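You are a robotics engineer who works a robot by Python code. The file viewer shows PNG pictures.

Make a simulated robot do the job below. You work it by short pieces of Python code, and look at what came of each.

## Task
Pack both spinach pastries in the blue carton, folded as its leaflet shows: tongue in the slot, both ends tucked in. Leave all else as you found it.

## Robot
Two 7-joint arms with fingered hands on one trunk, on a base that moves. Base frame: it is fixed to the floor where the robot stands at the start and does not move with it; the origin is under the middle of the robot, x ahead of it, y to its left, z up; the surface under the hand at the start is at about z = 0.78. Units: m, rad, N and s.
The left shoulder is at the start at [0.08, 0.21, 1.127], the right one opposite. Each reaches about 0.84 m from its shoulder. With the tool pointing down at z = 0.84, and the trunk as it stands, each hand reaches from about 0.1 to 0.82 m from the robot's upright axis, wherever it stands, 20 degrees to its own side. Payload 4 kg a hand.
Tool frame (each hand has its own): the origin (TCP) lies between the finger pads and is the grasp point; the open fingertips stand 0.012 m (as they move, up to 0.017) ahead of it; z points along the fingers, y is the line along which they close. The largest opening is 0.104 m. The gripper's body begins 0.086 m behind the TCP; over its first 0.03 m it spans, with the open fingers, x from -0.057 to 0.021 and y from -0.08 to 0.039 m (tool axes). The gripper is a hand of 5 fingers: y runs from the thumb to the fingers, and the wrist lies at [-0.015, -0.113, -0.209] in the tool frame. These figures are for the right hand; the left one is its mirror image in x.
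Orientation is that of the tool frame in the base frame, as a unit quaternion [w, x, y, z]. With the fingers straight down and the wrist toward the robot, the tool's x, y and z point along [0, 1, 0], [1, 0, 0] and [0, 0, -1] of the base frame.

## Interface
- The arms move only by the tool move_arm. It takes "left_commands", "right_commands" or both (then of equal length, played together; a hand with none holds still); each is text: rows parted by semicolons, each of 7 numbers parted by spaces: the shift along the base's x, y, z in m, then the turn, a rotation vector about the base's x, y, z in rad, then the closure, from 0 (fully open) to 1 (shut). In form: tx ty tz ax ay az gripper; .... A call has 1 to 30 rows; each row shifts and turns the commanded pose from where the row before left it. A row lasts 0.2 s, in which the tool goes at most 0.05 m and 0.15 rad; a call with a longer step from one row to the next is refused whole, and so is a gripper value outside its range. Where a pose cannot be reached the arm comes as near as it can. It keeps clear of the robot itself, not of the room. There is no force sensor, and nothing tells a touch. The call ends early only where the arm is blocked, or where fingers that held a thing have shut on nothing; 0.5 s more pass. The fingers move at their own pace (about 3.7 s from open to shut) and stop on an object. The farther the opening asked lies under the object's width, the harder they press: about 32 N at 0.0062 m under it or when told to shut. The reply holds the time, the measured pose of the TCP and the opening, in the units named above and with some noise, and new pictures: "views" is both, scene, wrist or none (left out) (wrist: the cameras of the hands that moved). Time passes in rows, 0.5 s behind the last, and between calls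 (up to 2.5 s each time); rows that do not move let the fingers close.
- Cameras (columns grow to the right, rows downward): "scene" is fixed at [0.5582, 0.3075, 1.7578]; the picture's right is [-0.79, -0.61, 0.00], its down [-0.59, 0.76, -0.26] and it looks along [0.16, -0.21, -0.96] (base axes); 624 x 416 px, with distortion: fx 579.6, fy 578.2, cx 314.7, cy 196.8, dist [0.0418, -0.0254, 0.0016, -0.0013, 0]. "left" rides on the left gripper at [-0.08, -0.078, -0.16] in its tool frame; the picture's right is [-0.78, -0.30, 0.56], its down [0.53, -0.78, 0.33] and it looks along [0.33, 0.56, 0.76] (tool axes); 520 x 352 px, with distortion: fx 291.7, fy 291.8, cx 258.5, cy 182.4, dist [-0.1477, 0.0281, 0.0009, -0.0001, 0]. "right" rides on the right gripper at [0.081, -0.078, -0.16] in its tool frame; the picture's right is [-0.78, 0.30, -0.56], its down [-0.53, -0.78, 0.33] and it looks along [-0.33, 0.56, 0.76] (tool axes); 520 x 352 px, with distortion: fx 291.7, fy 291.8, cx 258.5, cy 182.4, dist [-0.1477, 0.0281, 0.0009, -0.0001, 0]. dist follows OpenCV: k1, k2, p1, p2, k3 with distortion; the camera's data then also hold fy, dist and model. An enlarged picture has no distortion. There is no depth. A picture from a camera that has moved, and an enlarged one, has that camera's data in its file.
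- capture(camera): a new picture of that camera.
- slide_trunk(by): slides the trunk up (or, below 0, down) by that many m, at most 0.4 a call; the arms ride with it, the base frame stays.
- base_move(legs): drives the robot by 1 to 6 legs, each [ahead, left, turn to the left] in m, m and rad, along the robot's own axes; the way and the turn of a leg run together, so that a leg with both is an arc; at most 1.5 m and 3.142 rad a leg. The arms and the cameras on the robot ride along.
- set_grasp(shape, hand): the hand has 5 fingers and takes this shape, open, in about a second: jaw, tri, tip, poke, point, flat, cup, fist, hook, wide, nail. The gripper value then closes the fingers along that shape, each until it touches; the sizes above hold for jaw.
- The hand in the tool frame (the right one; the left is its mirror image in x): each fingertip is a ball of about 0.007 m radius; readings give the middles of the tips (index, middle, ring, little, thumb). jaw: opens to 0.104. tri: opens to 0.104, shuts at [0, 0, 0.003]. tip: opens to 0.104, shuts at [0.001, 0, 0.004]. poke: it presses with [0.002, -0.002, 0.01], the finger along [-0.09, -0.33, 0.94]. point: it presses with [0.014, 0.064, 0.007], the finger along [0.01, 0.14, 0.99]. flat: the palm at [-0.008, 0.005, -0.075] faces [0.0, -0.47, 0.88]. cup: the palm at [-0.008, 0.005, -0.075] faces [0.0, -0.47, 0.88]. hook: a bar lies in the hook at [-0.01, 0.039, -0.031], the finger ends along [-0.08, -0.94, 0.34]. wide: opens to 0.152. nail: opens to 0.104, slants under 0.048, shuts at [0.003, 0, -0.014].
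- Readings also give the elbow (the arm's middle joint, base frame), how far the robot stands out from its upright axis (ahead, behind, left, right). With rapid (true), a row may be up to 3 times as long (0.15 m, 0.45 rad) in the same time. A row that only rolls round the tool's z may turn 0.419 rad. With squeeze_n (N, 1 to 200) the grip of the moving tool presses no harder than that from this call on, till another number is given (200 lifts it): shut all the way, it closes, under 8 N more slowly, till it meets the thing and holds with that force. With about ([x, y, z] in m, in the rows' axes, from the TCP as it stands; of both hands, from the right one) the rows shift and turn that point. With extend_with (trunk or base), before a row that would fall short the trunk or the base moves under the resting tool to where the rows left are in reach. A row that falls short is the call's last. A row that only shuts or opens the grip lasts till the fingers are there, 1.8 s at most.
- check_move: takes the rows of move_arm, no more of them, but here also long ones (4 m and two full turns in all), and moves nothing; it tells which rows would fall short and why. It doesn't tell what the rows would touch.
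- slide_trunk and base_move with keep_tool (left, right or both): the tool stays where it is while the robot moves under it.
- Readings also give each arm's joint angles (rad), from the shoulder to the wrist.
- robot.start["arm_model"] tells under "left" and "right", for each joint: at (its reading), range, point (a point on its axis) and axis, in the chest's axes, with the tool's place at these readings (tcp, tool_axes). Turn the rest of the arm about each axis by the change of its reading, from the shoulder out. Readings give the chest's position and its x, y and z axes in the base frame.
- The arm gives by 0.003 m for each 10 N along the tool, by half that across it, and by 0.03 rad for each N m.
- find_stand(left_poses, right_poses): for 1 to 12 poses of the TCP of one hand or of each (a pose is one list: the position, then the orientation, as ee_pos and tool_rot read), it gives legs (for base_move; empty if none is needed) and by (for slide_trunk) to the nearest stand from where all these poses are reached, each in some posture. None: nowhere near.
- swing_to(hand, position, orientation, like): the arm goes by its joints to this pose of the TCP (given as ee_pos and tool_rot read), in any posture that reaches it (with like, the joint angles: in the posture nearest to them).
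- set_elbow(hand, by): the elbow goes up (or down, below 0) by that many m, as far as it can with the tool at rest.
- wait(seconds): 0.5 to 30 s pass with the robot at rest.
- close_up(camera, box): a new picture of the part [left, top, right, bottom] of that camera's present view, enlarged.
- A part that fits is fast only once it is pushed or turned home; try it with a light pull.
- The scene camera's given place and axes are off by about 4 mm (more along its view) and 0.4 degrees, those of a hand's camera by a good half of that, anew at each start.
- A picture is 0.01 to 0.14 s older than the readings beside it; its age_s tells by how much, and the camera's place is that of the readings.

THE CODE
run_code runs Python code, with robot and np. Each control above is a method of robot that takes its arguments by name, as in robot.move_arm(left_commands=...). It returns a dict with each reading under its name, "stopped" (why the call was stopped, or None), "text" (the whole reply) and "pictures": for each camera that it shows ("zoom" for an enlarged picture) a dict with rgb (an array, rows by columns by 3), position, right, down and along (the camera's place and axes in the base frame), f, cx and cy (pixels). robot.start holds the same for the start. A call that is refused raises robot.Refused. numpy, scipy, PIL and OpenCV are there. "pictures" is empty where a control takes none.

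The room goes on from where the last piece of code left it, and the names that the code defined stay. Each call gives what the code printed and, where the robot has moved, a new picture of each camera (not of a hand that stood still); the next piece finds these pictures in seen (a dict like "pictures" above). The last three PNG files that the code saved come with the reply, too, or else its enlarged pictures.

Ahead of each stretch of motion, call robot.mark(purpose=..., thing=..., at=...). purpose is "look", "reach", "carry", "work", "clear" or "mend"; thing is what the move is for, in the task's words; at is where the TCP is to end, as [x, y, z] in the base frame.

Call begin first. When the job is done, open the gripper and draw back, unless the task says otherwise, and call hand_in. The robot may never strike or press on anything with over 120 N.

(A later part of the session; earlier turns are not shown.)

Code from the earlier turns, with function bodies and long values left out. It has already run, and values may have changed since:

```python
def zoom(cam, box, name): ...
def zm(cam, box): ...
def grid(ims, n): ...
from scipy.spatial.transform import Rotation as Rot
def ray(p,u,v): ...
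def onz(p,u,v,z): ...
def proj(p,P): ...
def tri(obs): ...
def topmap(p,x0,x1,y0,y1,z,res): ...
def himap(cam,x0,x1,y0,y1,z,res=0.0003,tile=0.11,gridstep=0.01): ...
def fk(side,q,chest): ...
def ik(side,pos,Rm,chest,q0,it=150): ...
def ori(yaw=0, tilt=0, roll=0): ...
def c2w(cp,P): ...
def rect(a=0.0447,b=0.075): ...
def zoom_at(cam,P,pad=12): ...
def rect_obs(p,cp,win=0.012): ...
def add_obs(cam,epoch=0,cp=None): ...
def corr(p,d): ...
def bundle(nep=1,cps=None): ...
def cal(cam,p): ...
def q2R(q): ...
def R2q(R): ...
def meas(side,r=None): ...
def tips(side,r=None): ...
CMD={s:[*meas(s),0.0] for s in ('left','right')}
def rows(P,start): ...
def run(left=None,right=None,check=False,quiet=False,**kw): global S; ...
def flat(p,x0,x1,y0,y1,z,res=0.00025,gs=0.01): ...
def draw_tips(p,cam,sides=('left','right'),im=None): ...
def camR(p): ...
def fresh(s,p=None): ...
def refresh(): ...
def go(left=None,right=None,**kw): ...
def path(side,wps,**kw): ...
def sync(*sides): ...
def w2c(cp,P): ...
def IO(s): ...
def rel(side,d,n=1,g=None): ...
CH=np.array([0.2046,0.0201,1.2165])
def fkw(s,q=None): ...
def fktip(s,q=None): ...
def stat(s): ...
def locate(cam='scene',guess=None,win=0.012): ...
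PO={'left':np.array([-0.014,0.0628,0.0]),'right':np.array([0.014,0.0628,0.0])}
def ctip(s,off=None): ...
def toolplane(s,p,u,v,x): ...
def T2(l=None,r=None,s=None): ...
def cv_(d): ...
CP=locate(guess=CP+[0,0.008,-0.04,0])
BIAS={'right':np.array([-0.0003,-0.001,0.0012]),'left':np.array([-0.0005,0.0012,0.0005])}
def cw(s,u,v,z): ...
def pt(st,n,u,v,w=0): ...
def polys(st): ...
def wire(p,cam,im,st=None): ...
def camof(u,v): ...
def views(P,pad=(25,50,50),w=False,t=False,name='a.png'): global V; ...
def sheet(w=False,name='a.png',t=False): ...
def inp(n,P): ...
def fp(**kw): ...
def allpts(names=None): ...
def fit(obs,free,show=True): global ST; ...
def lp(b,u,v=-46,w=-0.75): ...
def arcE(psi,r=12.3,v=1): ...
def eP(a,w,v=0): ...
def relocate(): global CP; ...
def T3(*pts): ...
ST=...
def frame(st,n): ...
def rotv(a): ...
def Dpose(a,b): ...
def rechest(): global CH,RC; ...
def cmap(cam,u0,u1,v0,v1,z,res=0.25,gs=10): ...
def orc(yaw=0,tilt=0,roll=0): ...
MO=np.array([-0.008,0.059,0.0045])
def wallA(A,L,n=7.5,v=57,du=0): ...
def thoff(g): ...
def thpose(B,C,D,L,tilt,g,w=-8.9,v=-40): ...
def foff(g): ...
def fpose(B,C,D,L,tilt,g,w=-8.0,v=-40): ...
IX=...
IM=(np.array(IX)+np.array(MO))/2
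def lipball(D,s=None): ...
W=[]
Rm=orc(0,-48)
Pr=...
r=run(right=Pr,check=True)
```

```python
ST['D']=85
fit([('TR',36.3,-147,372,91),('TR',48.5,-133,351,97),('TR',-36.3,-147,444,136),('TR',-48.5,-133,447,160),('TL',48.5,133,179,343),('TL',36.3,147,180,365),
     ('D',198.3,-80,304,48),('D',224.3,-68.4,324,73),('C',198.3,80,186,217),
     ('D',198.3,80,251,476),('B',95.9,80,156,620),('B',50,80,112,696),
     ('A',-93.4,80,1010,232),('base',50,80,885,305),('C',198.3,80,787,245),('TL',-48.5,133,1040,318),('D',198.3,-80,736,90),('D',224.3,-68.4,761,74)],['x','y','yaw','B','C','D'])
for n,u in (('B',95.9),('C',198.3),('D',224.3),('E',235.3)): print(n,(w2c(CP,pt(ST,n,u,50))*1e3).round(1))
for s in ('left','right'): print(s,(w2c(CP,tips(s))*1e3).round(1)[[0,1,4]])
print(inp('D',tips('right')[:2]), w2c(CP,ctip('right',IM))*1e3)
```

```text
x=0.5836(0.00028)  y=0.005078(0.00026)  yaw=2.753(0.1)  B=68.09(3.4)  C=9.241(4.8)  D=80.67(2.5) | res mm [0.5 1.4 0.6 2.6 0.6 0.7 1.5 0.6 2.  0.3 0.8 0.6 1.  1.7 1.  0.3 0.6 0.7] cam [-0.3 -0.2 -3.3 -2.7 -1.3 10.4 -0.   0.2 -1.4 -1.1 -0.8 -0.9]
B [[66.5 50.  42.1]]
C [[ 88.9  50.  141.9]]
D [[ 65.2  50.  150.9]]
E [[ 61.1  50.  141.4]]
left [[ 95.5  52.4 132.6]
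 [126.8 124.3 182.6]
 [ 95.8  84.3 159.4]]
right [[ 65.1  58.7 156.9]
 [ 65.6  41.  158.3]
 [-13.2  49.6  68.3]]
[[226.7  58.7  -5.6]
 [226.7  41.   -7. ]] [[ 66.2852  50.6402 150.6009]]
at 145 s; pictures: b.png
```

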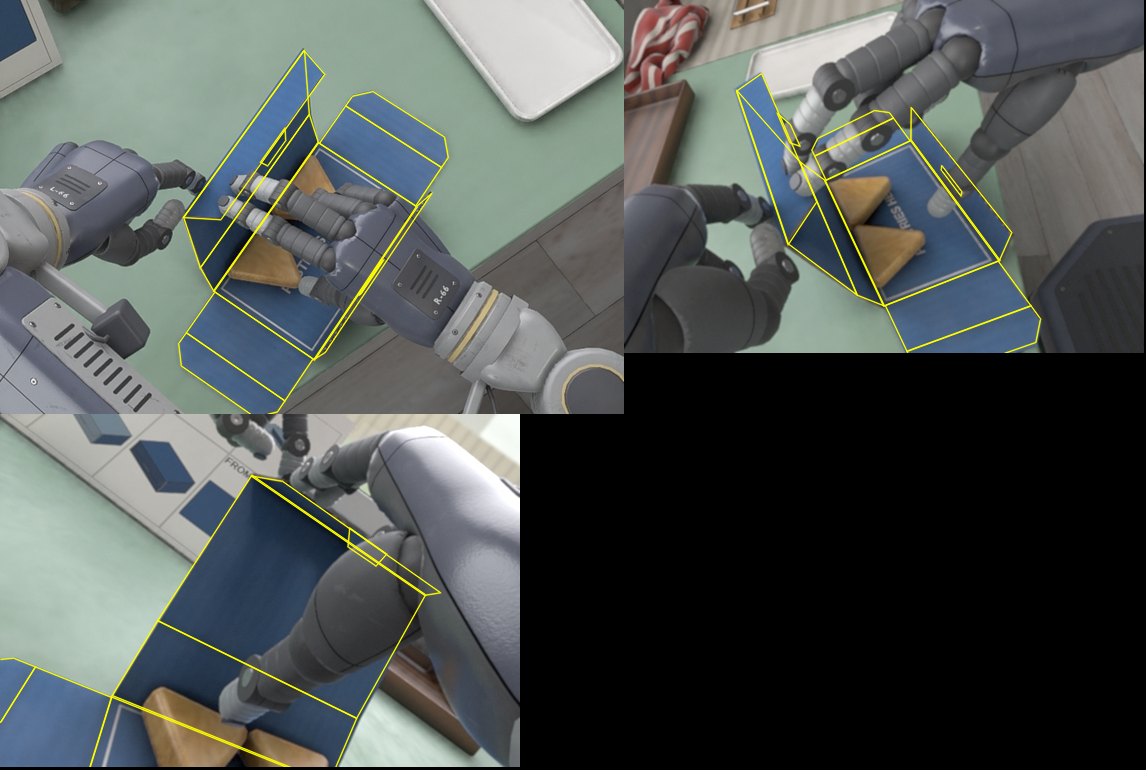

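```python
W=[lipball(D,s)+[du,0,dz] for D,s,du,dz in ((92,25.5,1,-7.5),(104,24,1.3,-8),(116,22.5,1.8,-8.3),(130,21,2.3,-8))]
for w in W: w[1]=51
print(np.array(W).round(1))
Pr=path('right',[(cw('right',*w),orc(-i-1,-48),None,0.006) for i,w in enumerate(W)],off=IM)
Pl=rel('left',cv_([-0.003,0,0]),n=len(Pr))
print(len(Pr)); r=run(right=Pr,left=Pl,check=True)
if 'every row is in reach' in r['text']:
    robot.mark(purpose='work',thing='lip of the blue carton',at=list(map(float,Pr[-1][0])))
    go(right=Pr,left=Pl)
    views(allpts(['B','C','D','E','A']),pad=(25,30,30),name='a.png')
    for s in ('left','right'): print(s,(w2c(CP,tips(s))*1e3).round(1)[[0,1,4]])
```

```text
[[ 66.9  51.  146.6]
 [ 66.7  51.  140.9]
 [ 67.7  51.  135.8]
 [ 69.7  51.  131. ]]
4
every row is in reach
left fingertips at the last pose, as now bent (base frame): [[0.672, 0.064, 0.913], [0.7, 0.136, 0.963], [0.717, 0.14, 0.963], [0.729, 0.143, 0.964], [0.67, 0.095, 0.94]]
right fingertips at the last pose, as now bent (base frame): [[0.651, 0.066, 0.913], [0.652, 0.048, 0.913], [0.563, 0.034, 0.904], [0.557, 0.023, 0.907], [0.571, 0.059, 0.826]]
left t 146.0 cmd tip [0.6722 0.0613 0.9126] | cam-cmd [3.4 0.4 1.5] | fk-cmd [-0.6  1.5  2.8] | idx [-0.0131, 0.0637, -0.0007] th [-0.0179, 0.0311, -0.027] w 0.096 chest [ 0.6 -0.4  0.5]
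right t 146.0 cmd tip [0.65   0.0657 0.9125] | cam-cmd [-1.  -0.3  3.9] | fk-cmd [-3.3  1.3  5.4] | idx [0.0082, 0.0586, 0.0025] th [-0.0002, -0.0598, 0.0025] w 0.1036 chest [ 0.6 -0.4  0.5]
left [[ 94.6  52.1 132.9]
 [125.3 125.3 182.4]
 [ 94.5  85.1 159.1]]
right [[ 68.2  57.1 135.3]
 [ 69.1  39.3 135.1]
 [-10.4  54.3  46.4]]
at 146 s; pictures: scene, right, a.png
```

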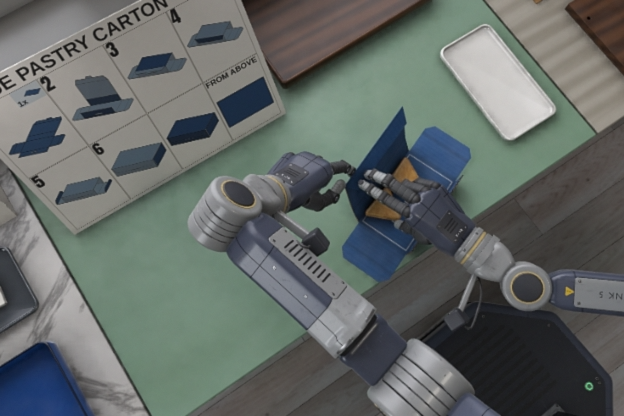

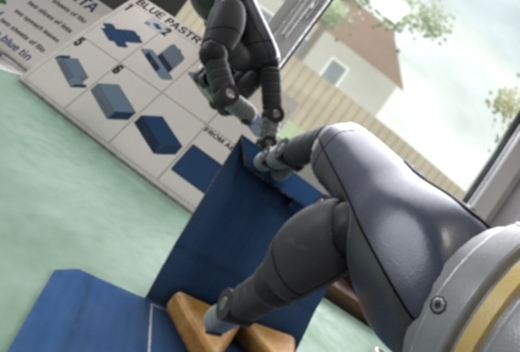

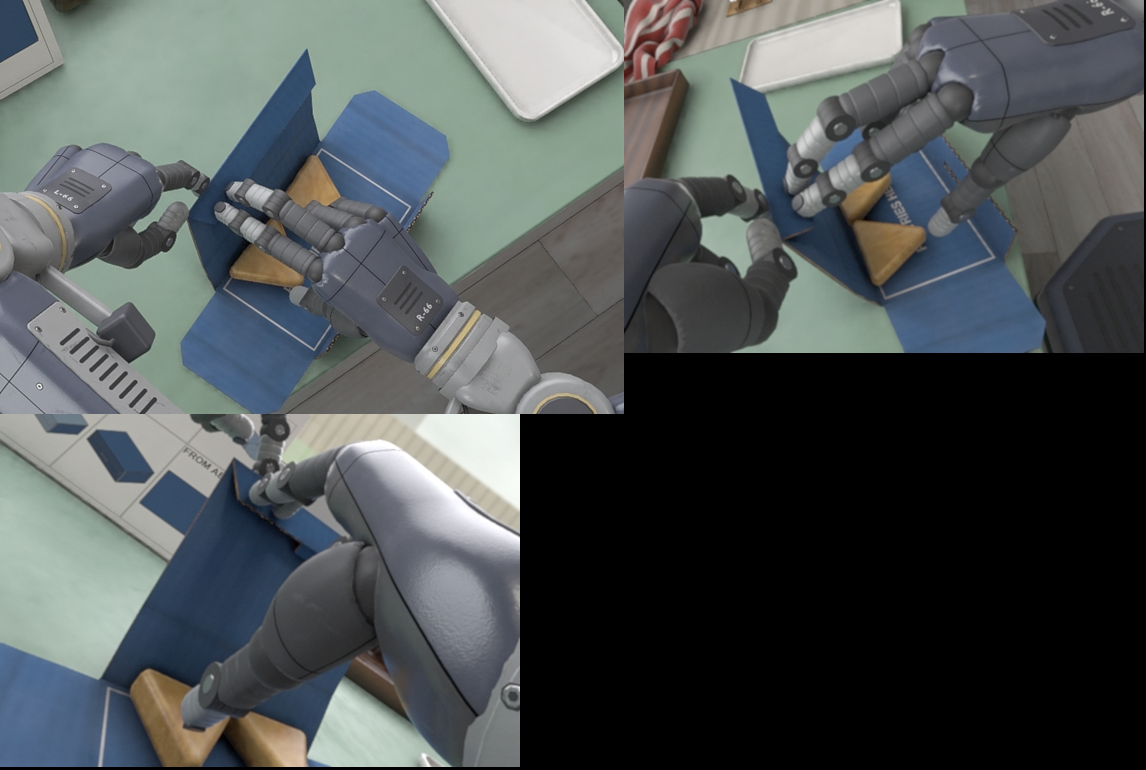

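```python
ST['D']=135
fit([('TR',36.3,-147,374,91),('TR',48.5,-133,353,97),('TR',-36.3,-147,446,136),('TR',-48.5,-133,449,160),('TL',48.5,133,181,343),('TL',36.3,147,182,365),
     ('D',198.3,-80,307,48),('D',224.3,-68.4,315,84),('C',198.3,80,188,217),
     ('D',198.3,80,233,459),('D',224.3,68.4,236,496),('B',50,80,103,681),
     ('A',-93.4,80,1014,229),('base',50,80,882,303),('C',198.3,80,782,240),('TL',-48.5,133,1046,319),('D',198.3,-80,730,77),('D',224.3,-68.4,765,95)],['x','y','yaw','B','C','D'])
for n,u in (('B',95.9),('C',198.3),('D',224.3),('E',235.3)): print(n,(w2c(CP,pt(ST,n,u,50))*1e3).round(1))
for s in ('left','right'): print(s,(w2c(CP,tips(s))*1e3).round(1)[[0,1,4]])
print(inp('D',tips('right')[:2]), w2c(CP,ctip('right',IM))*1e3)
```

```text
x=0.5836(0.00028)  y=0.005136(0.00026)  yaw=2.661(0.1)  B=74.26(31)  C=1.036(45)  D=149.1(14) | res mm [0.6 1.4 0.8 2.4 0.9 0.4 1.4 0.2 1.2 1.  1.9 1.2 1.2 1.  1.4 0.9 0.7 0.9] cam [ 0.4 -0.7 -1.9 -4.8 -0.1  5.2 -1.2  0.2 -1.5 -0.7 -1.9  7.8]
B [[61.8 50.  43.7]]
C [[ 87.8  50.  142.7]]
D [[ 70.4  50.  123.8]]
E [[ 77.4  50.  116.3]]
left [[ 94.5  52.1 132.9]
 [125.1 125.4 182.4]
 [ 94.3  85.2 159.1]]
right [[ 68.1  57.2 135.3]
 [ 69.   39.4 135.1]
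 [-10.5  54.2  46.4]]
[[217.9  57.2  -9.8]
 [217.4  39.4  -9. ]] [[ 69.5462  50.0554 130.1917]]
at 146 s; pictures: b.png
```

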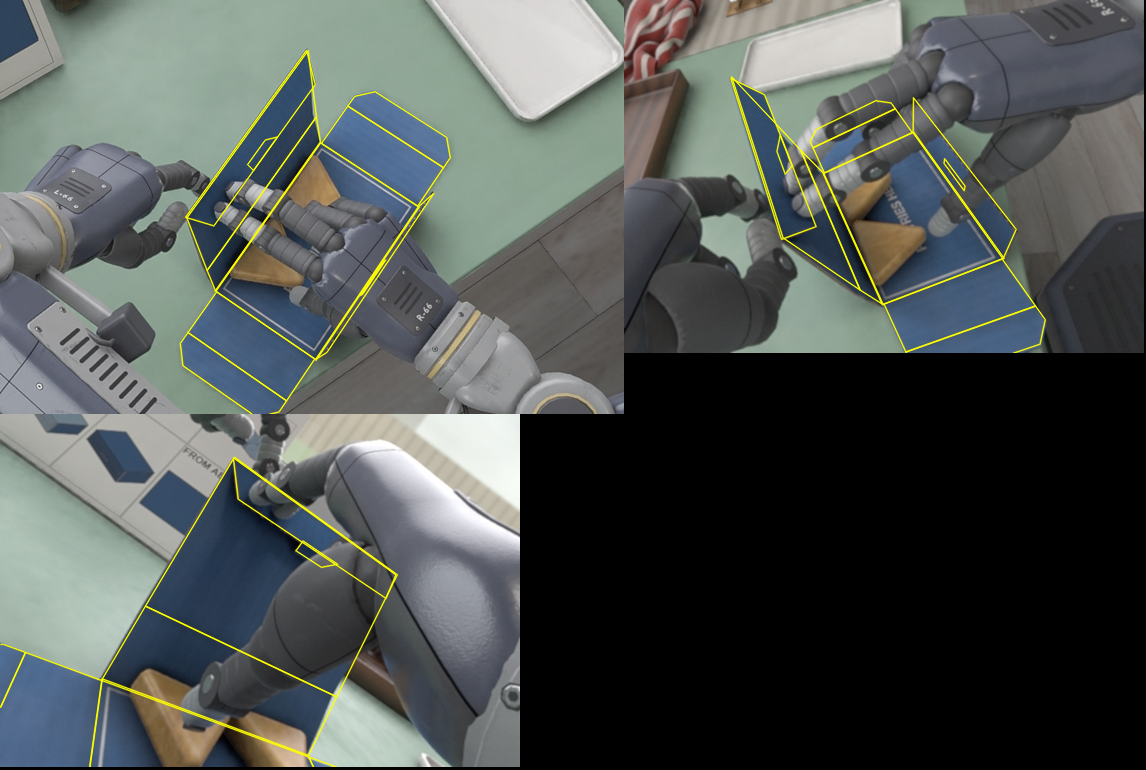

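```python
Pr=rel('right',cv_([0.003,0,-0.004]),n=2); Pl=rel('left',cv_([-0.0007,0,0]),n=2)
robot.mark(purpose='work',thing='lip of the blue carton',at=list(map(float,Pr[-1][0])))
go(right=Pr,left=Pl)
views(allpts(['D','E']),pad=(15,20,20),name='a.png')
for s in ('left','right'): print(s,(w2c(CP,tips(s))*1e3).round(1)[[0,1,4]])
```

```text
left t 146.9 cmd tip [0.6708 0.0622 0.912 ] | cam-cmd [ 4.4 -0.9  1.8] | fk-cmd [0.1 1.1 2.4] | idx [-0.0135, 0.0627, 0.0001] th [-0.0179, 0.0311, -0.027] w 0.096 chest [ 0.3 -0.5  0.5]
right t 146.9 cmd tip [0.6544 0.0665 0.9088] | cam-cmd [-1.   0.7  6.2] | fk-cmd [-3.7  1.8  6.7] | idx [0.0089, 0.0597, 0.0034] th [-0.0002, -0.0598, 0.0025] w 0.1038 chest [ 0.3 -0.5  0.5]
left [[ 94.1  51.9 132.5]
 [125.1 124.3 182.5]
 [ 94.5  84.  159.4]]
right [[ 72.6  58.7 133.8]
 [ 71.9  40.7 133.7]
 [ -7.1  55.3  44.3]]
at 147 s; pictures: scene, a.png
```

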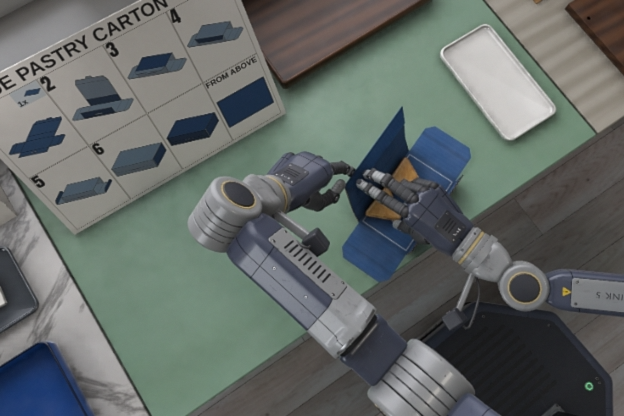

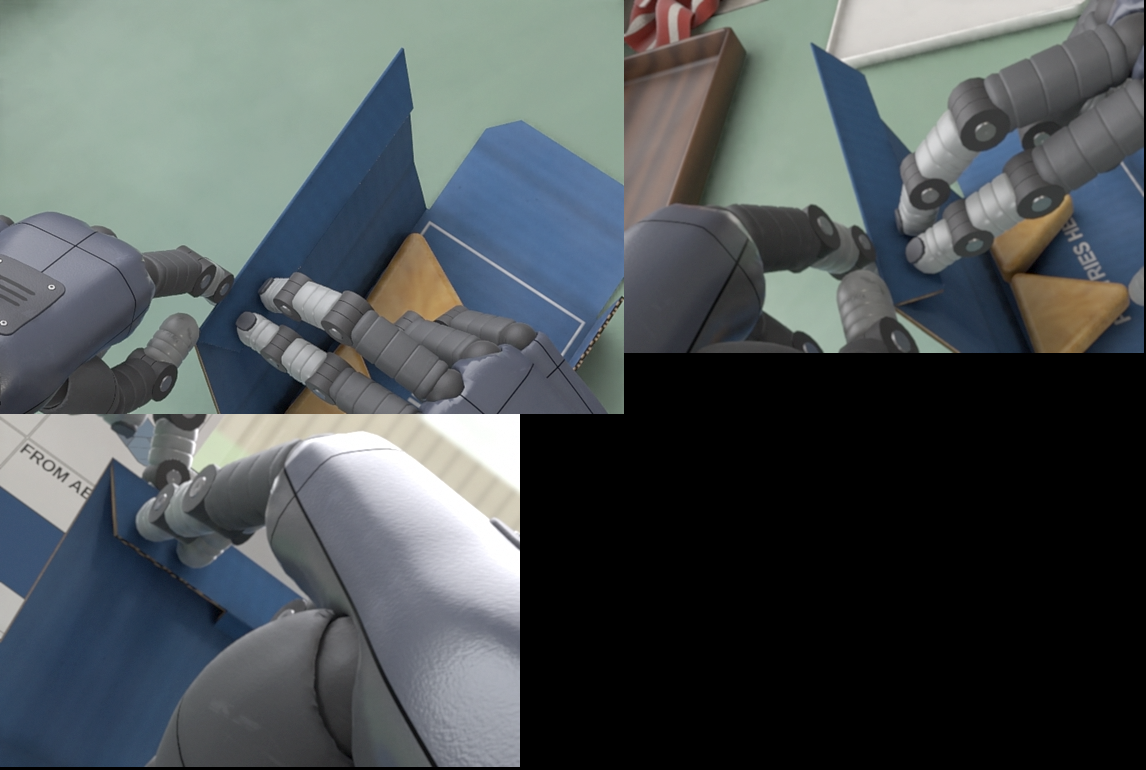

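```python
ST.update(B=70.5,C=6.5,D=155)
fit([('TR',36.3,-147,521,120),('TR',48.5,-133,486,129),('D',198.3,-80,403,46),('D',224.3,-68.4,413,108),('C',198.3,80,195,342),
     ('D',198.3,80,112,458),('D',224.3,68.4,115,535),
     ('C',198.3,80,894,306),('D',198.3,-80,811,43),('D',224.3,-68.4,863,74),('D',224.3,68.4,943,292)],['x','y','yaw','B','D'])
for n,u in (('B',95.9),('C',198.3),('D',224.3),('E',235.3)): print(n,(w2c(CP,pt(ST,n,u,50))*1e3).round(1))
print(inp('D',tips('right')[:2]), inp('C',pt(ST,'E',235.3,0)))
```

```text
x=0.5842(0.00072)  y=0.004519(0.00046)  yaw=2.738(0.23)  B=70.56(0.33)  D=153.4(1.3) | res mm [0.2 0.3 1.1 0.2 0.8 0.3 0.1 0.4 0.2 0.5 0.4] cam [ 1.1 -0.8  0.7 -1.7  1.5 -0.7 -0.7  0.8  0.2 -1.3 -1.1 -0.4]
B [[64.6 50.  42.8]]
C [[ 87.5  50.  142.5]]
D [[ 72.2  50.  121.9]]
E [[ 80.   50.  115.1]]
[[215.2  59.3  -7.7]
 [215.7  41.3  -8.1]] [169.9   0.    1.2]
at 147 s; pictures: b.png
```

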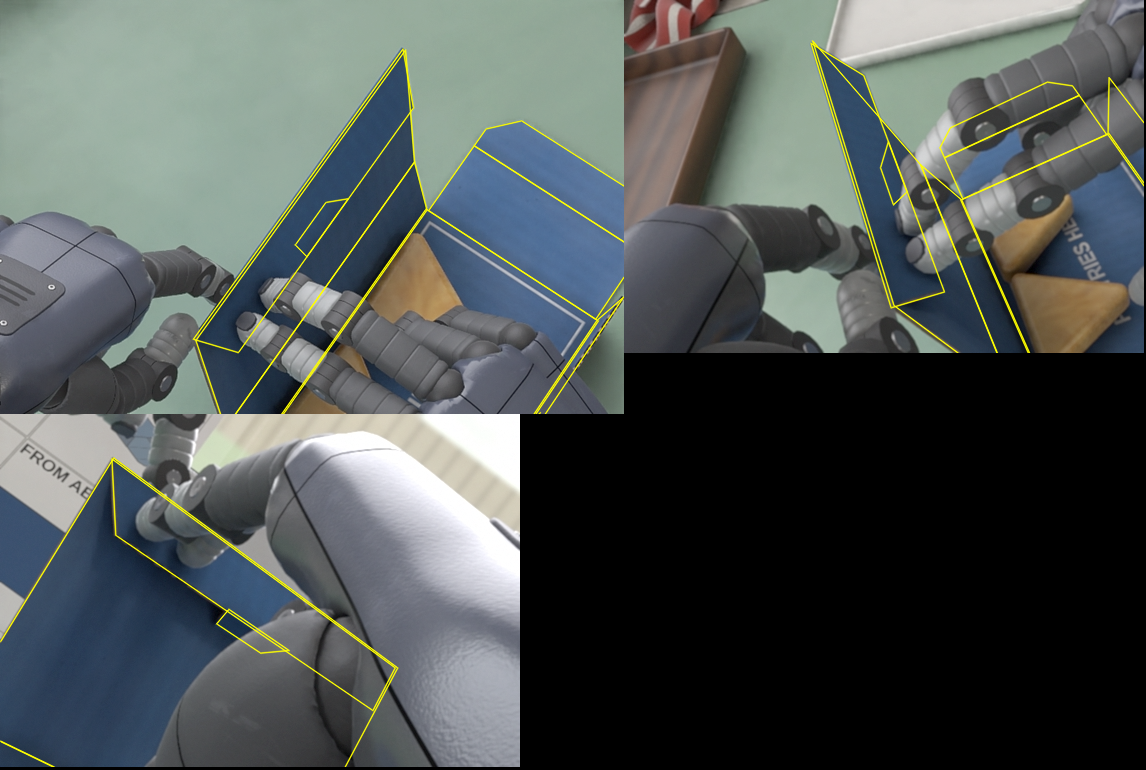

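```python
c0=w2c(CP,ctip('right',IM)+BIAS['right'])[0]*1e3; print(c0)
RC=orc(0,8)
Pr=path('right',[(cw('right',*(c0+[1.6,0,-1.2])),None,None),(cw('right',*(c0+[1.7,0,-1.2])),None,None),
   (cw('right',67,51,135),None,None),(cw('right',64,51,148),orc(-3,-43),None),(cw('right',66,48,161),orc(-2,-36),None),(cw('right',74,36,166),orc(-1,-21),None),(cw('right',80,20,164),orc(0,-6),None),(cw('right',83,17,161),RC,None)],off=IM)
p,R_,g_=CMD['left']; Pl=[[p+cv_([d/1e3,0,0]),R_,g_] for d in (-0.3,-0.3,2,4.5)]
print(len(Pr)); r=run(right=Pr,left=Pl,check=True)
if 'every row is in reach' in r['text']:
    robot.mark(purpose='work',thing='lip of the blue carton',at=list(map(float,Pr[-1][0])))
    go(right=Pr,left=Pl)
    ST['D']=77
    views(allpts(['B','C','D','E','A']),pad=(25,30,30),name='a.png')
    for s in ('left','right'): print(s,(w2c(CP,tips(s))*1e3).round(1)[[0,1,4]])
```

```text
[ 72.0681  51.6031 126.9917]
11
every row is in reach
left fingertips at the last pose, as now bent (base frame): [[0.676, 0.063, 0.913], [0.704, 0.137, 0.963], [0.721, 0.14, 0.963], [0.733, 0.143, 0.964], [0.674, 0.095, 0.94]]
right fingertips at the last pose, as now bent (base frame): [[0.667, 0.032, 0.944], [0.669, 0.015, 0.944], [0.612, -0.004, 1.01], [0.612, -0.015, 1.017], [0.55, 0.018, 0.961]]
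left t 149.6 cmd tip [0.6746 0.0639 0.9131] | cam-cmd [0.2 0.5 1. ] | fk-cmd [-457.4  621.3  706. ] | idx [-0.0143, 0.0611, -0.0008] th [-0.0179, 0.0311, -0.027] w 0.0001 chest [ 2.1 -0.8 -0.6]
right t 149.6 cmd tip [0.6673 0.0325 0.9418] | cam-cmd [-0.5 -0.1 -0.6] | fk-cmd [-487.4  652.   654.5] | idx [0.0089, 0.0597, 0.0034] th [-0.0002, -0.0598, 0.0025] w 0.1038 chest [ 2.1 -0.8 -0.6]
left [[ 93.3  55.5 132.9]
 [125.8 125.8 182. ]
 [ 94.7  85.9 158.8]]
right [[ 83.9  23.9 159.9]
 [ 82.8   6.7 159.4]
 [-34.3  14.7 177.5]]
at 150 s; pictures: scene, right, left, a.png
```

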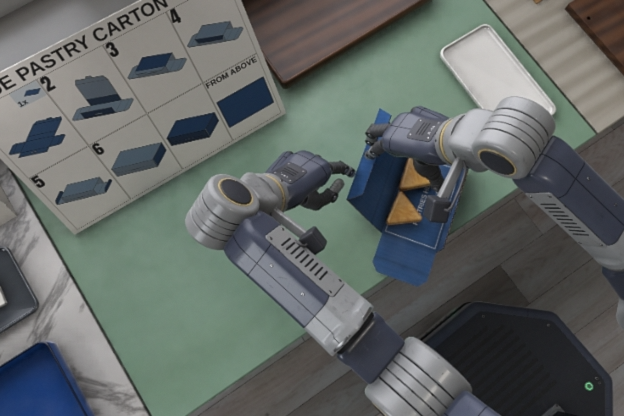

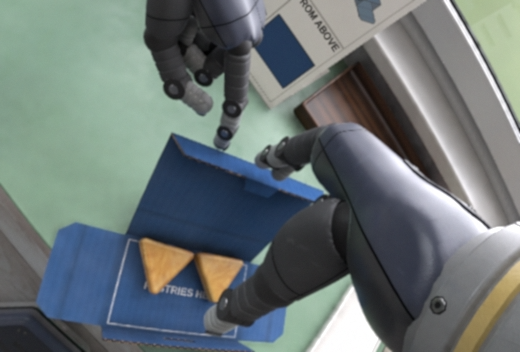

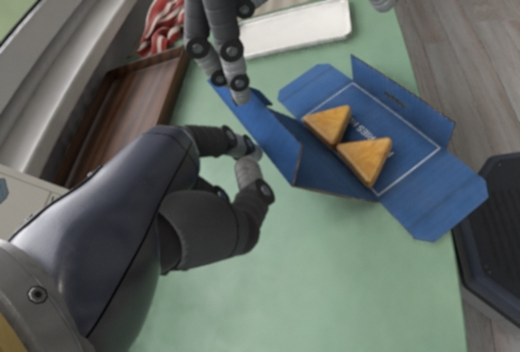

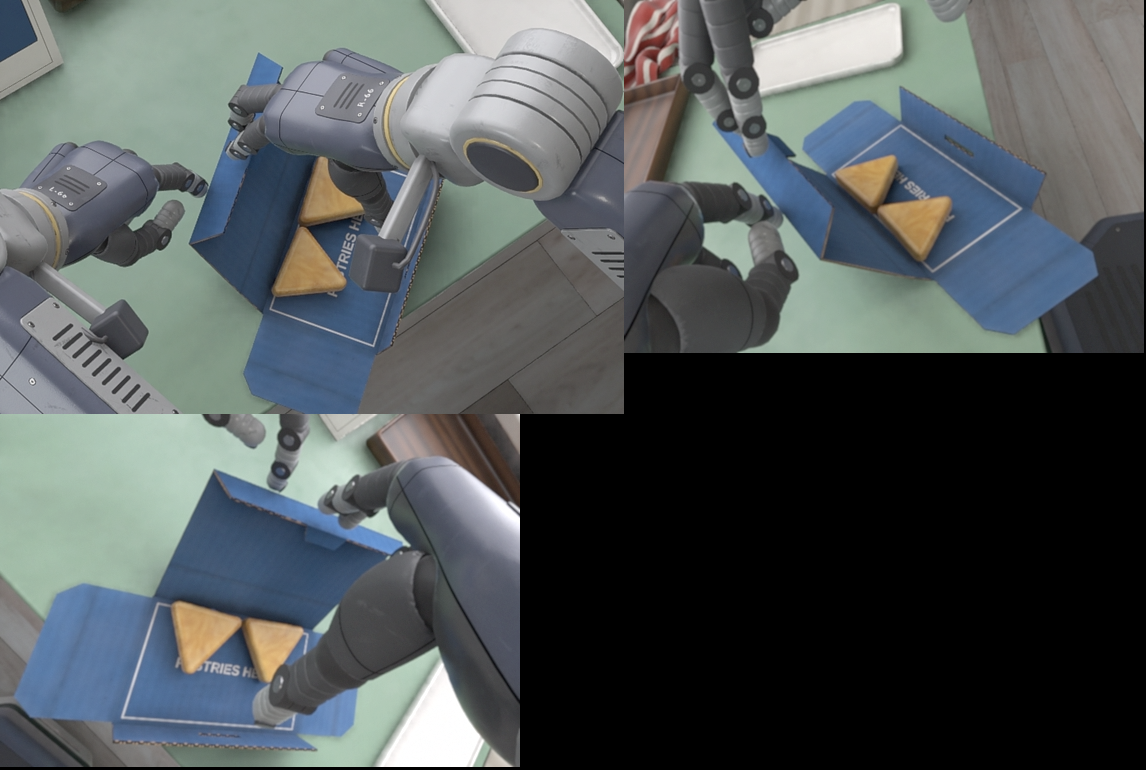

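```python
ST.update(x=0.555,y=-0.02,yaw=22,B=55,C=0,D=77)
fit([('D',198.3,-80,259,52),('D',224.3,-68.4,281,67),('C',198.3,80,190,244),('D',224.3,68.4,223,233),('base',50,80,264,312),('TL',48.5,133,244,372),('TL',36.3,147,252,394),('A',-93.4,80,393,345),
     ('D',198.3,80,214,469),('D',224.3,68.4,232,499),('base',50,80,155,595),('TL',48.5,133,84,584),('TL',36.3,147,58,594),('TL',-36.3,147,15,695),('TL',-48.5,133,31,718),('A',-93.4,80,112,741),('A',-93.4,-80,317,750),
     ('A',-93.4,-80,901,87),('A',-93.4,80,1047,174),('TL',-48.5,133,1093,251),('TL',-36.3,147,1098,275),('TL',36.3,147,1009,333),('TL',48.5,133,983,327),('C',198.3,80,823,257),('D',224.3,68.4,832,208),('TR',-48.5,-133,869,101)],['x','y','yaw','B','C','D','A'])
for n,u in (('B',95.9),('C',198.3),('D',224.3),('E',235.3)): print(n,(w2c(CP,pt(ST,n,u,50))*1e3).round(1))
for s in ('left','right'): print(s,(w2c(CP,tips(s))*1e3).round(1)[[0,1,4]])
```

```text
x=0.5639(0.00042)  y=-0.01446(0.00031)  yaw=17.9(0.14)  B=53.24(5.8)  C=10.75(8.2)  D=77.66(3.2)  A=86.15(0.55) | res mm [0.8 1.  0.5 0.3 0.9 0.5 0.7 0.2 0.9 0.9 0.8 1.1 0.6 0.6 1.1 1.4 0.5 1.3 1.3 1.4 1.3 2.9 1.  1.1 0.8 1.4] cam [-0.4  0.9 -0.4  2.5 -3.1 -2.9  0.3  0.3 -1.3 -0.4  0.1 -1.9]
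B [[76.9 50.  36.5]]
C [[121.7  50.  128.4]]
D [[101.6  50.  143.7]]
E [[ 94.9  50.  135.8]]
left [[129.7  40.9 132.9]
 [179.5 100.4 182. ]
 [139.1  70.  158.8]]
right [[112.4  13.  159.9]
 [106.8  -3.4 159.4]
 [ -4.1  34.9 177.5]]
at 150 s; pictures: b.png
```

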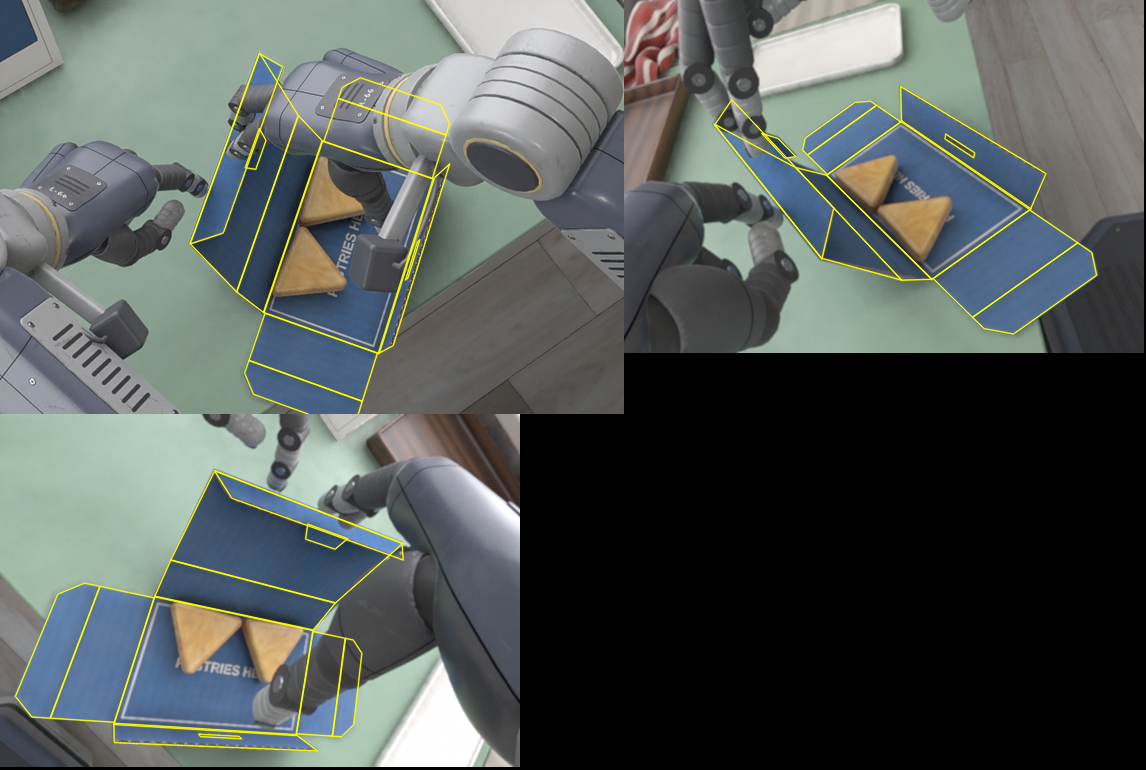

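```python
_ch=CH.copy(); rechest(); CH=_ch; print(Rot.from_matrix(RC).as_rotvec()); RC=Rot.from_euler('z',-0.251).as_matrix()
stat('left'); stat('right')
RK=orc(0,8); RH=orc(-88,0)
from scipy.spatial.transform import Slerp
def mixR(Ra,Rb,f): return Rot.from_rotvec(Rot.from_matrix(Rb@Ra.T).as_rotvec()*f).as_matrix()@Ra
Ra=CMD['left'][1]
Pl=path('left',[(cw('left',141,46,126),None,None),(cw('left',153,56,118),mixR(Ra,RH,.1),None),(cw('left',165,80,111),mixR(Ra,RH,.2),None),(cw('left',155,106,103),mixR(Ra,RH,.45),None),
   (cw('left',100,110,72),mixR(Ra,RH,.9),None),(cw('left',30,99,32),RH,None),(cw('left',17,95,16),None,None)],off=PO['left'])
Rb=CMD['right'][1]; p0=ctip('right',IM)
Pr=path('right',[(p0,None,None),(cw('right',114,5,160),mixR(Rb,RK,.2),None),(cw('right',124,6,158),mixR(Rb,RK,.5),None),(cw('right',137,12,153),mixR(Rb,RK,.8),None),(cw('right',147,24,148),RK,None),(cw('right',153,42,142),None,None),(cw('right',155,55,138),None,None)],off=IM)
print(len(Pl),len(Pr)); r=run(right=Pr,left=Pl,check=True)
if 'every row is in reach' in r['text']:
    robot.mark(purpose='reach',thing='left end wall and lid of the blue carton',at=list(map(float,Pl[-1][0])))
    go(right=Pr,left=Pl)
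    ST.update(B=49,C=1,D=78)
    views(allpts(),pad=(15,20,20),name='a.png'); sheet(True,'b.png',True)
    for s in ('left','right'): print(s,(w2c(CP,tips(s))*1e3).round(1)[[0,1,4]])
```

```text
[ 0.      0.     -0.2505]
left t 149.6 cmd tip [0.6746 0.0639 0.9131] | cam-cmd [0.2 0.5 1. ] | fk-cmd [-3.1  1.5  4.5] | idx [-0.0143, 0.0611, -0.0008] th [-0.0179, 0.0311, -0.027] w 0.0001 chest [ 2.1 -0.8 -0.6]
right t 149.6 cmd tip [0.6673 0.0325 0.9418] | cam-cmd [-0.5 -0.1 -0.6] | fk-cmd [-3.2 -0.1  3.6] | idx [0.0089, 0.0597, 0.0034] th [-0.0002, -0.0598, 0.0025] w 0.1038 chest [ 2.1 -0.8 -0.6]
10 7
every row is in reach
left fingertips at the last pose, as now bent (base frame): [[0.55, 0.083, 0.798], [0.548, 0.157, 0.855], [0.562, 0.164, 0.86], [0.573, 0.169, 0.864], [0.536, 0.111, 0.824]]
right fingertips at the last pose, as now bent (base frame): [[0.693, 0.092, 0.921], [0.699, 0.076, 0.92], [0.649, 0.042, 0.987], [0.653, 0.032, 0.994], [0.584, 0.048, 0.938]]
left t 152.1 cmd tip [0.55   0.0832 0.798 ] | cam-cmd [-0.3  0.8  1. ] | fk-cmd [-2.5  2.5  1.7] | idx [-0.0143, 0.0611, -0.0008] th [-0.0179, 0.0311, -0.027] w 0.0001 chest [ 0.6  0.1 -0.2]
right t 152.1 cmd tip [0.6934 0.0926 0.9188] | cam-cmd [ 3.7 -0.6  0.8] | fk-cmd [1.3 1.3 3.6] | idx [0.0089, 0.0597, 0.0034] th [-0.0002, -0.0598, 0.0025] w 0.1038 chest [ 0.6  0.1 -0.2]
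left [[ 16.8  98.   17.8]
 [ 36.5 167.8  74.1]
 [ 11.9 128.4  43.4]]
right [[159.4  60.3 138.3]
 [158.3  43.1 137.8]
 [ 41.1  51.4 155.6]]
at 152 s; pictures: scene, right, left, a.png, b.png
```

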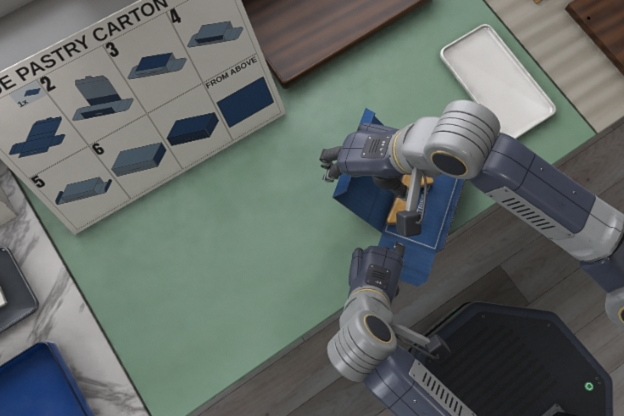

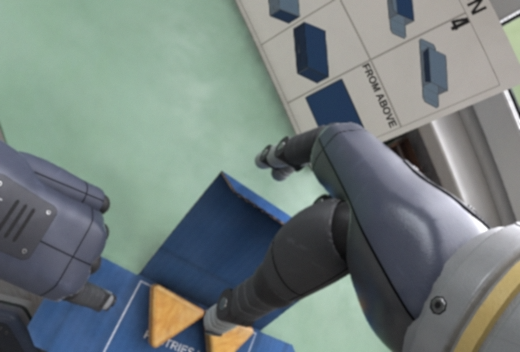

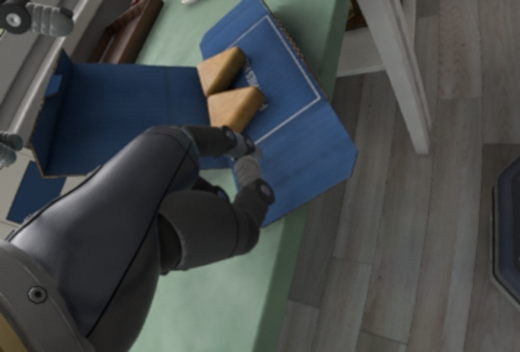

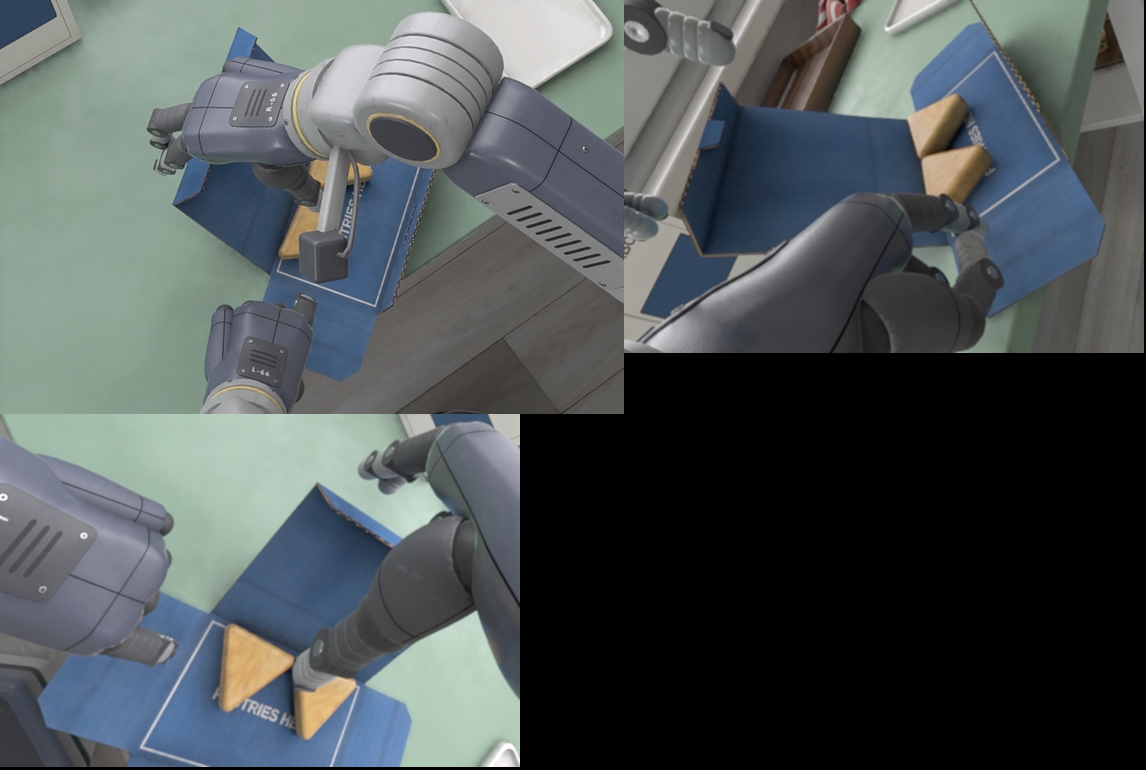

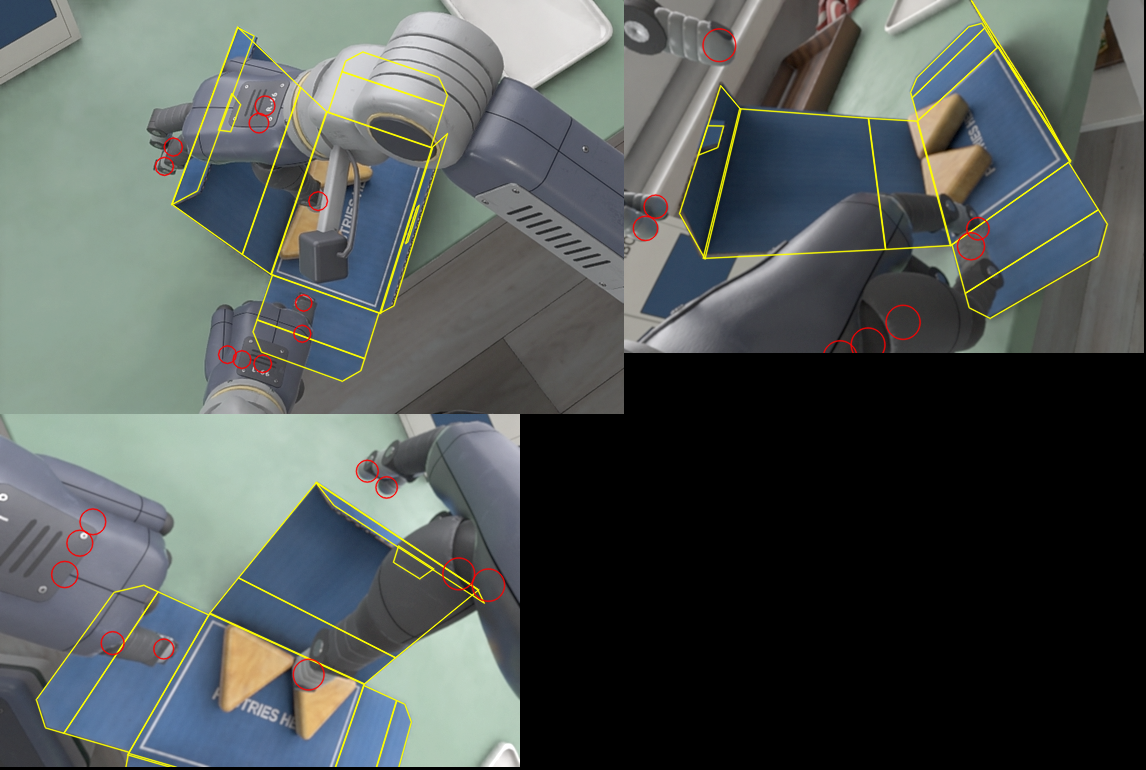

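```python
fit([('D',198.3,80,702,256),('D',224.3,68.4,678,214),('D',198.3,-80,738,107),('D',224.3,-68.4,721,83),('E',235.3,-12,724,121),('E',235.3,12,718,144),('TL',-48.5,133,1105,222),('TL',-36.3,147,1096,255),('TR',-48.5,-133,977,22),
     ('D',198.3,80,317,483),('base',50,80,211,613),('TL',-48.5,133,47,727),('TL',-36.3,147,38,698),('TR',48.5,-133,405,703),('TR',36.3,-147,412,722),
     ('D',198.3,-80,239,27),('D',224.3,-68.4,256,36),('C',198.3,80,172,205),('base',50,80,271,274),('TL',-36.3,147,343,381),('TL',-48.5,133,361,371)],['x','y','yaw','B','D','E'],show=False)
def PQ(B,C):
    O=np.array([50,-0.7]); P=O+45.9*np.array([np.cos(np.radians(B)),np.sin(np.radians(B))]); Q=P+102.4*np.array([np.cos(np.radians(B+C)),np.sin(np.radians(B+C))]); return O,P,Q
def e_(a): return np.array([np.cos(np.radians(a)),np.sin(np.radians(a))])
TH0=ST['B']+ST['C']+ST['D']
def cball(B,C,pre,dD,s0=10):
    O,P,Q=PQ(B,C); ld=B+C+ST['D']+dD; s=s0-7*np.radians(ld-TH0)
    b=Q+s*e_(ld)+7.7*e_(ld-90) if s>0 else Q+7.7*e_(ld-90+np.degrees(s/7.7))
    b=b-pre*(Q-O)/np.linalg.norm(Q-O); return np.array([b[0],55,b[1]]),s
seq=[(ST['B'],1,-3,0),(ST['B']+1,2,3,10),(55,4,4,12),(62,7,4,11),(69,10,4,10),(75,15,3.5,8),(78,24,3,5),(76,34,2.5,3)]
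W=[cball(*q) for q in seq]
for w in W: print(w[0].round(1),round(w[1],1))
Pl=path('left',[(cw('left',16,94,7),None,None),(cw('left',16,94,1.5),None,None)],off=PO['left'])
Pr=path('right',[(cw('right',*W[0][0]),None,None,0.007)]+[(cw('right',*w[0]),None,None,0.013) for w in W[1:]],off=IM)
print(len(Pr)); r=run(right=Pr,left=Pl,check=True)
if 'every row is in reach' in r['text']:
    robot.mark(purpose='work',thing='lid of the blue carton',at=list(map(float,Pr[-1][0])))
    go(right=Pr,left=Pl)
    D0=ST['D']; ST.update(B=76,C=34)
    views(allpts(),pad=(15,20,20),name='a.png'); sheet(True,'b.png',True)
    for s in ('left','right'): print(s,(w2c(CP,tips(s))*1e3).round(1)[[0,1,4]])
```

```text
x=0.5637(0.00044)  y=-0.01462(0.00032)  yaw=17.97(0.14)  B=49.41(0.28)  D=82.03(1.1)  E=76.83(3.3) | res mm [0.6 2.1 0.6 0.7 1.3 0.6 0.3 0.6 1.9 0.1 0.4 0.1 0.4 0.7 0.6 0.6 1.  0.9 0.2 0.5 0.6] cam [ 0.8  0.1 -0.6 -2.   3.2  2.4 -0.8  0.2 -0.5  0.2 -1.5 -1.6]
[146.   55.  127.9] 10.0
[137.4  55.  124.7] 8.5
[123.8  55.  131.5] 7.5
[103.  55. 141.] 6.4
[ 81.   55.  147.2] 5.3
[ 57.4  55.  150.2] 4.2
[ 34.2  55.  148.5] 3.1
[ 22.2  55.  144.4] 2.4
14
every row is in reach
left fingertips at the last pose, as now bent (base frame): [[0.549, 0.082, 0.783], [0.547, 0.156, 0.84], [0.561, 0.163, 0.845], [0.572, 0.168, 0.849], [0.535, 0.11, 0.81]]
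right fingertips at the last pose, as now bent (base frame): [[0.567, 0.051, 0.927], [0.572, 0.035, 0.926], [0.523, 0.001, 0.994], [0.526, -0.009, 1.001], [0.458, 0.007, 0.944]]
left t 155.4 cmd tip [0.5507 0.0803 0.7827] | cam-cmd [-0.4  0.4  4.8] | fk-cmd [-1.1  0.9  5. ] | idx [-0.0132, 0.063, 0.0] th [-0.0179, 0.0311, -0.027] w 0.0959 chest [-2.7 -0.1  0.9]
right t 155.4 cmd tip [0.5647 0.0503 0.9261] | cam-cmd [-0.3  0.4  8.1] | fk-cmd [-0.1  1.3  8.7] | idx [0.0083, 0.0573, 0.0028] th [-0.0002, -0.0598, 0.0025] w 0.1025 chest [-2.7 -0.1  0.9]
left [[ 16.6  94.8   6.3]
 [ 35.4 167.   62.5]
 [ 10.7 127.4  32.2]]
right [[ 20.9  62.  153.1]
 [ 18.9  46.4 151.3]
 [-95.4  53.4 167. ]]
at 156 s; pictures: scene, right, left, a.png, b.png
```

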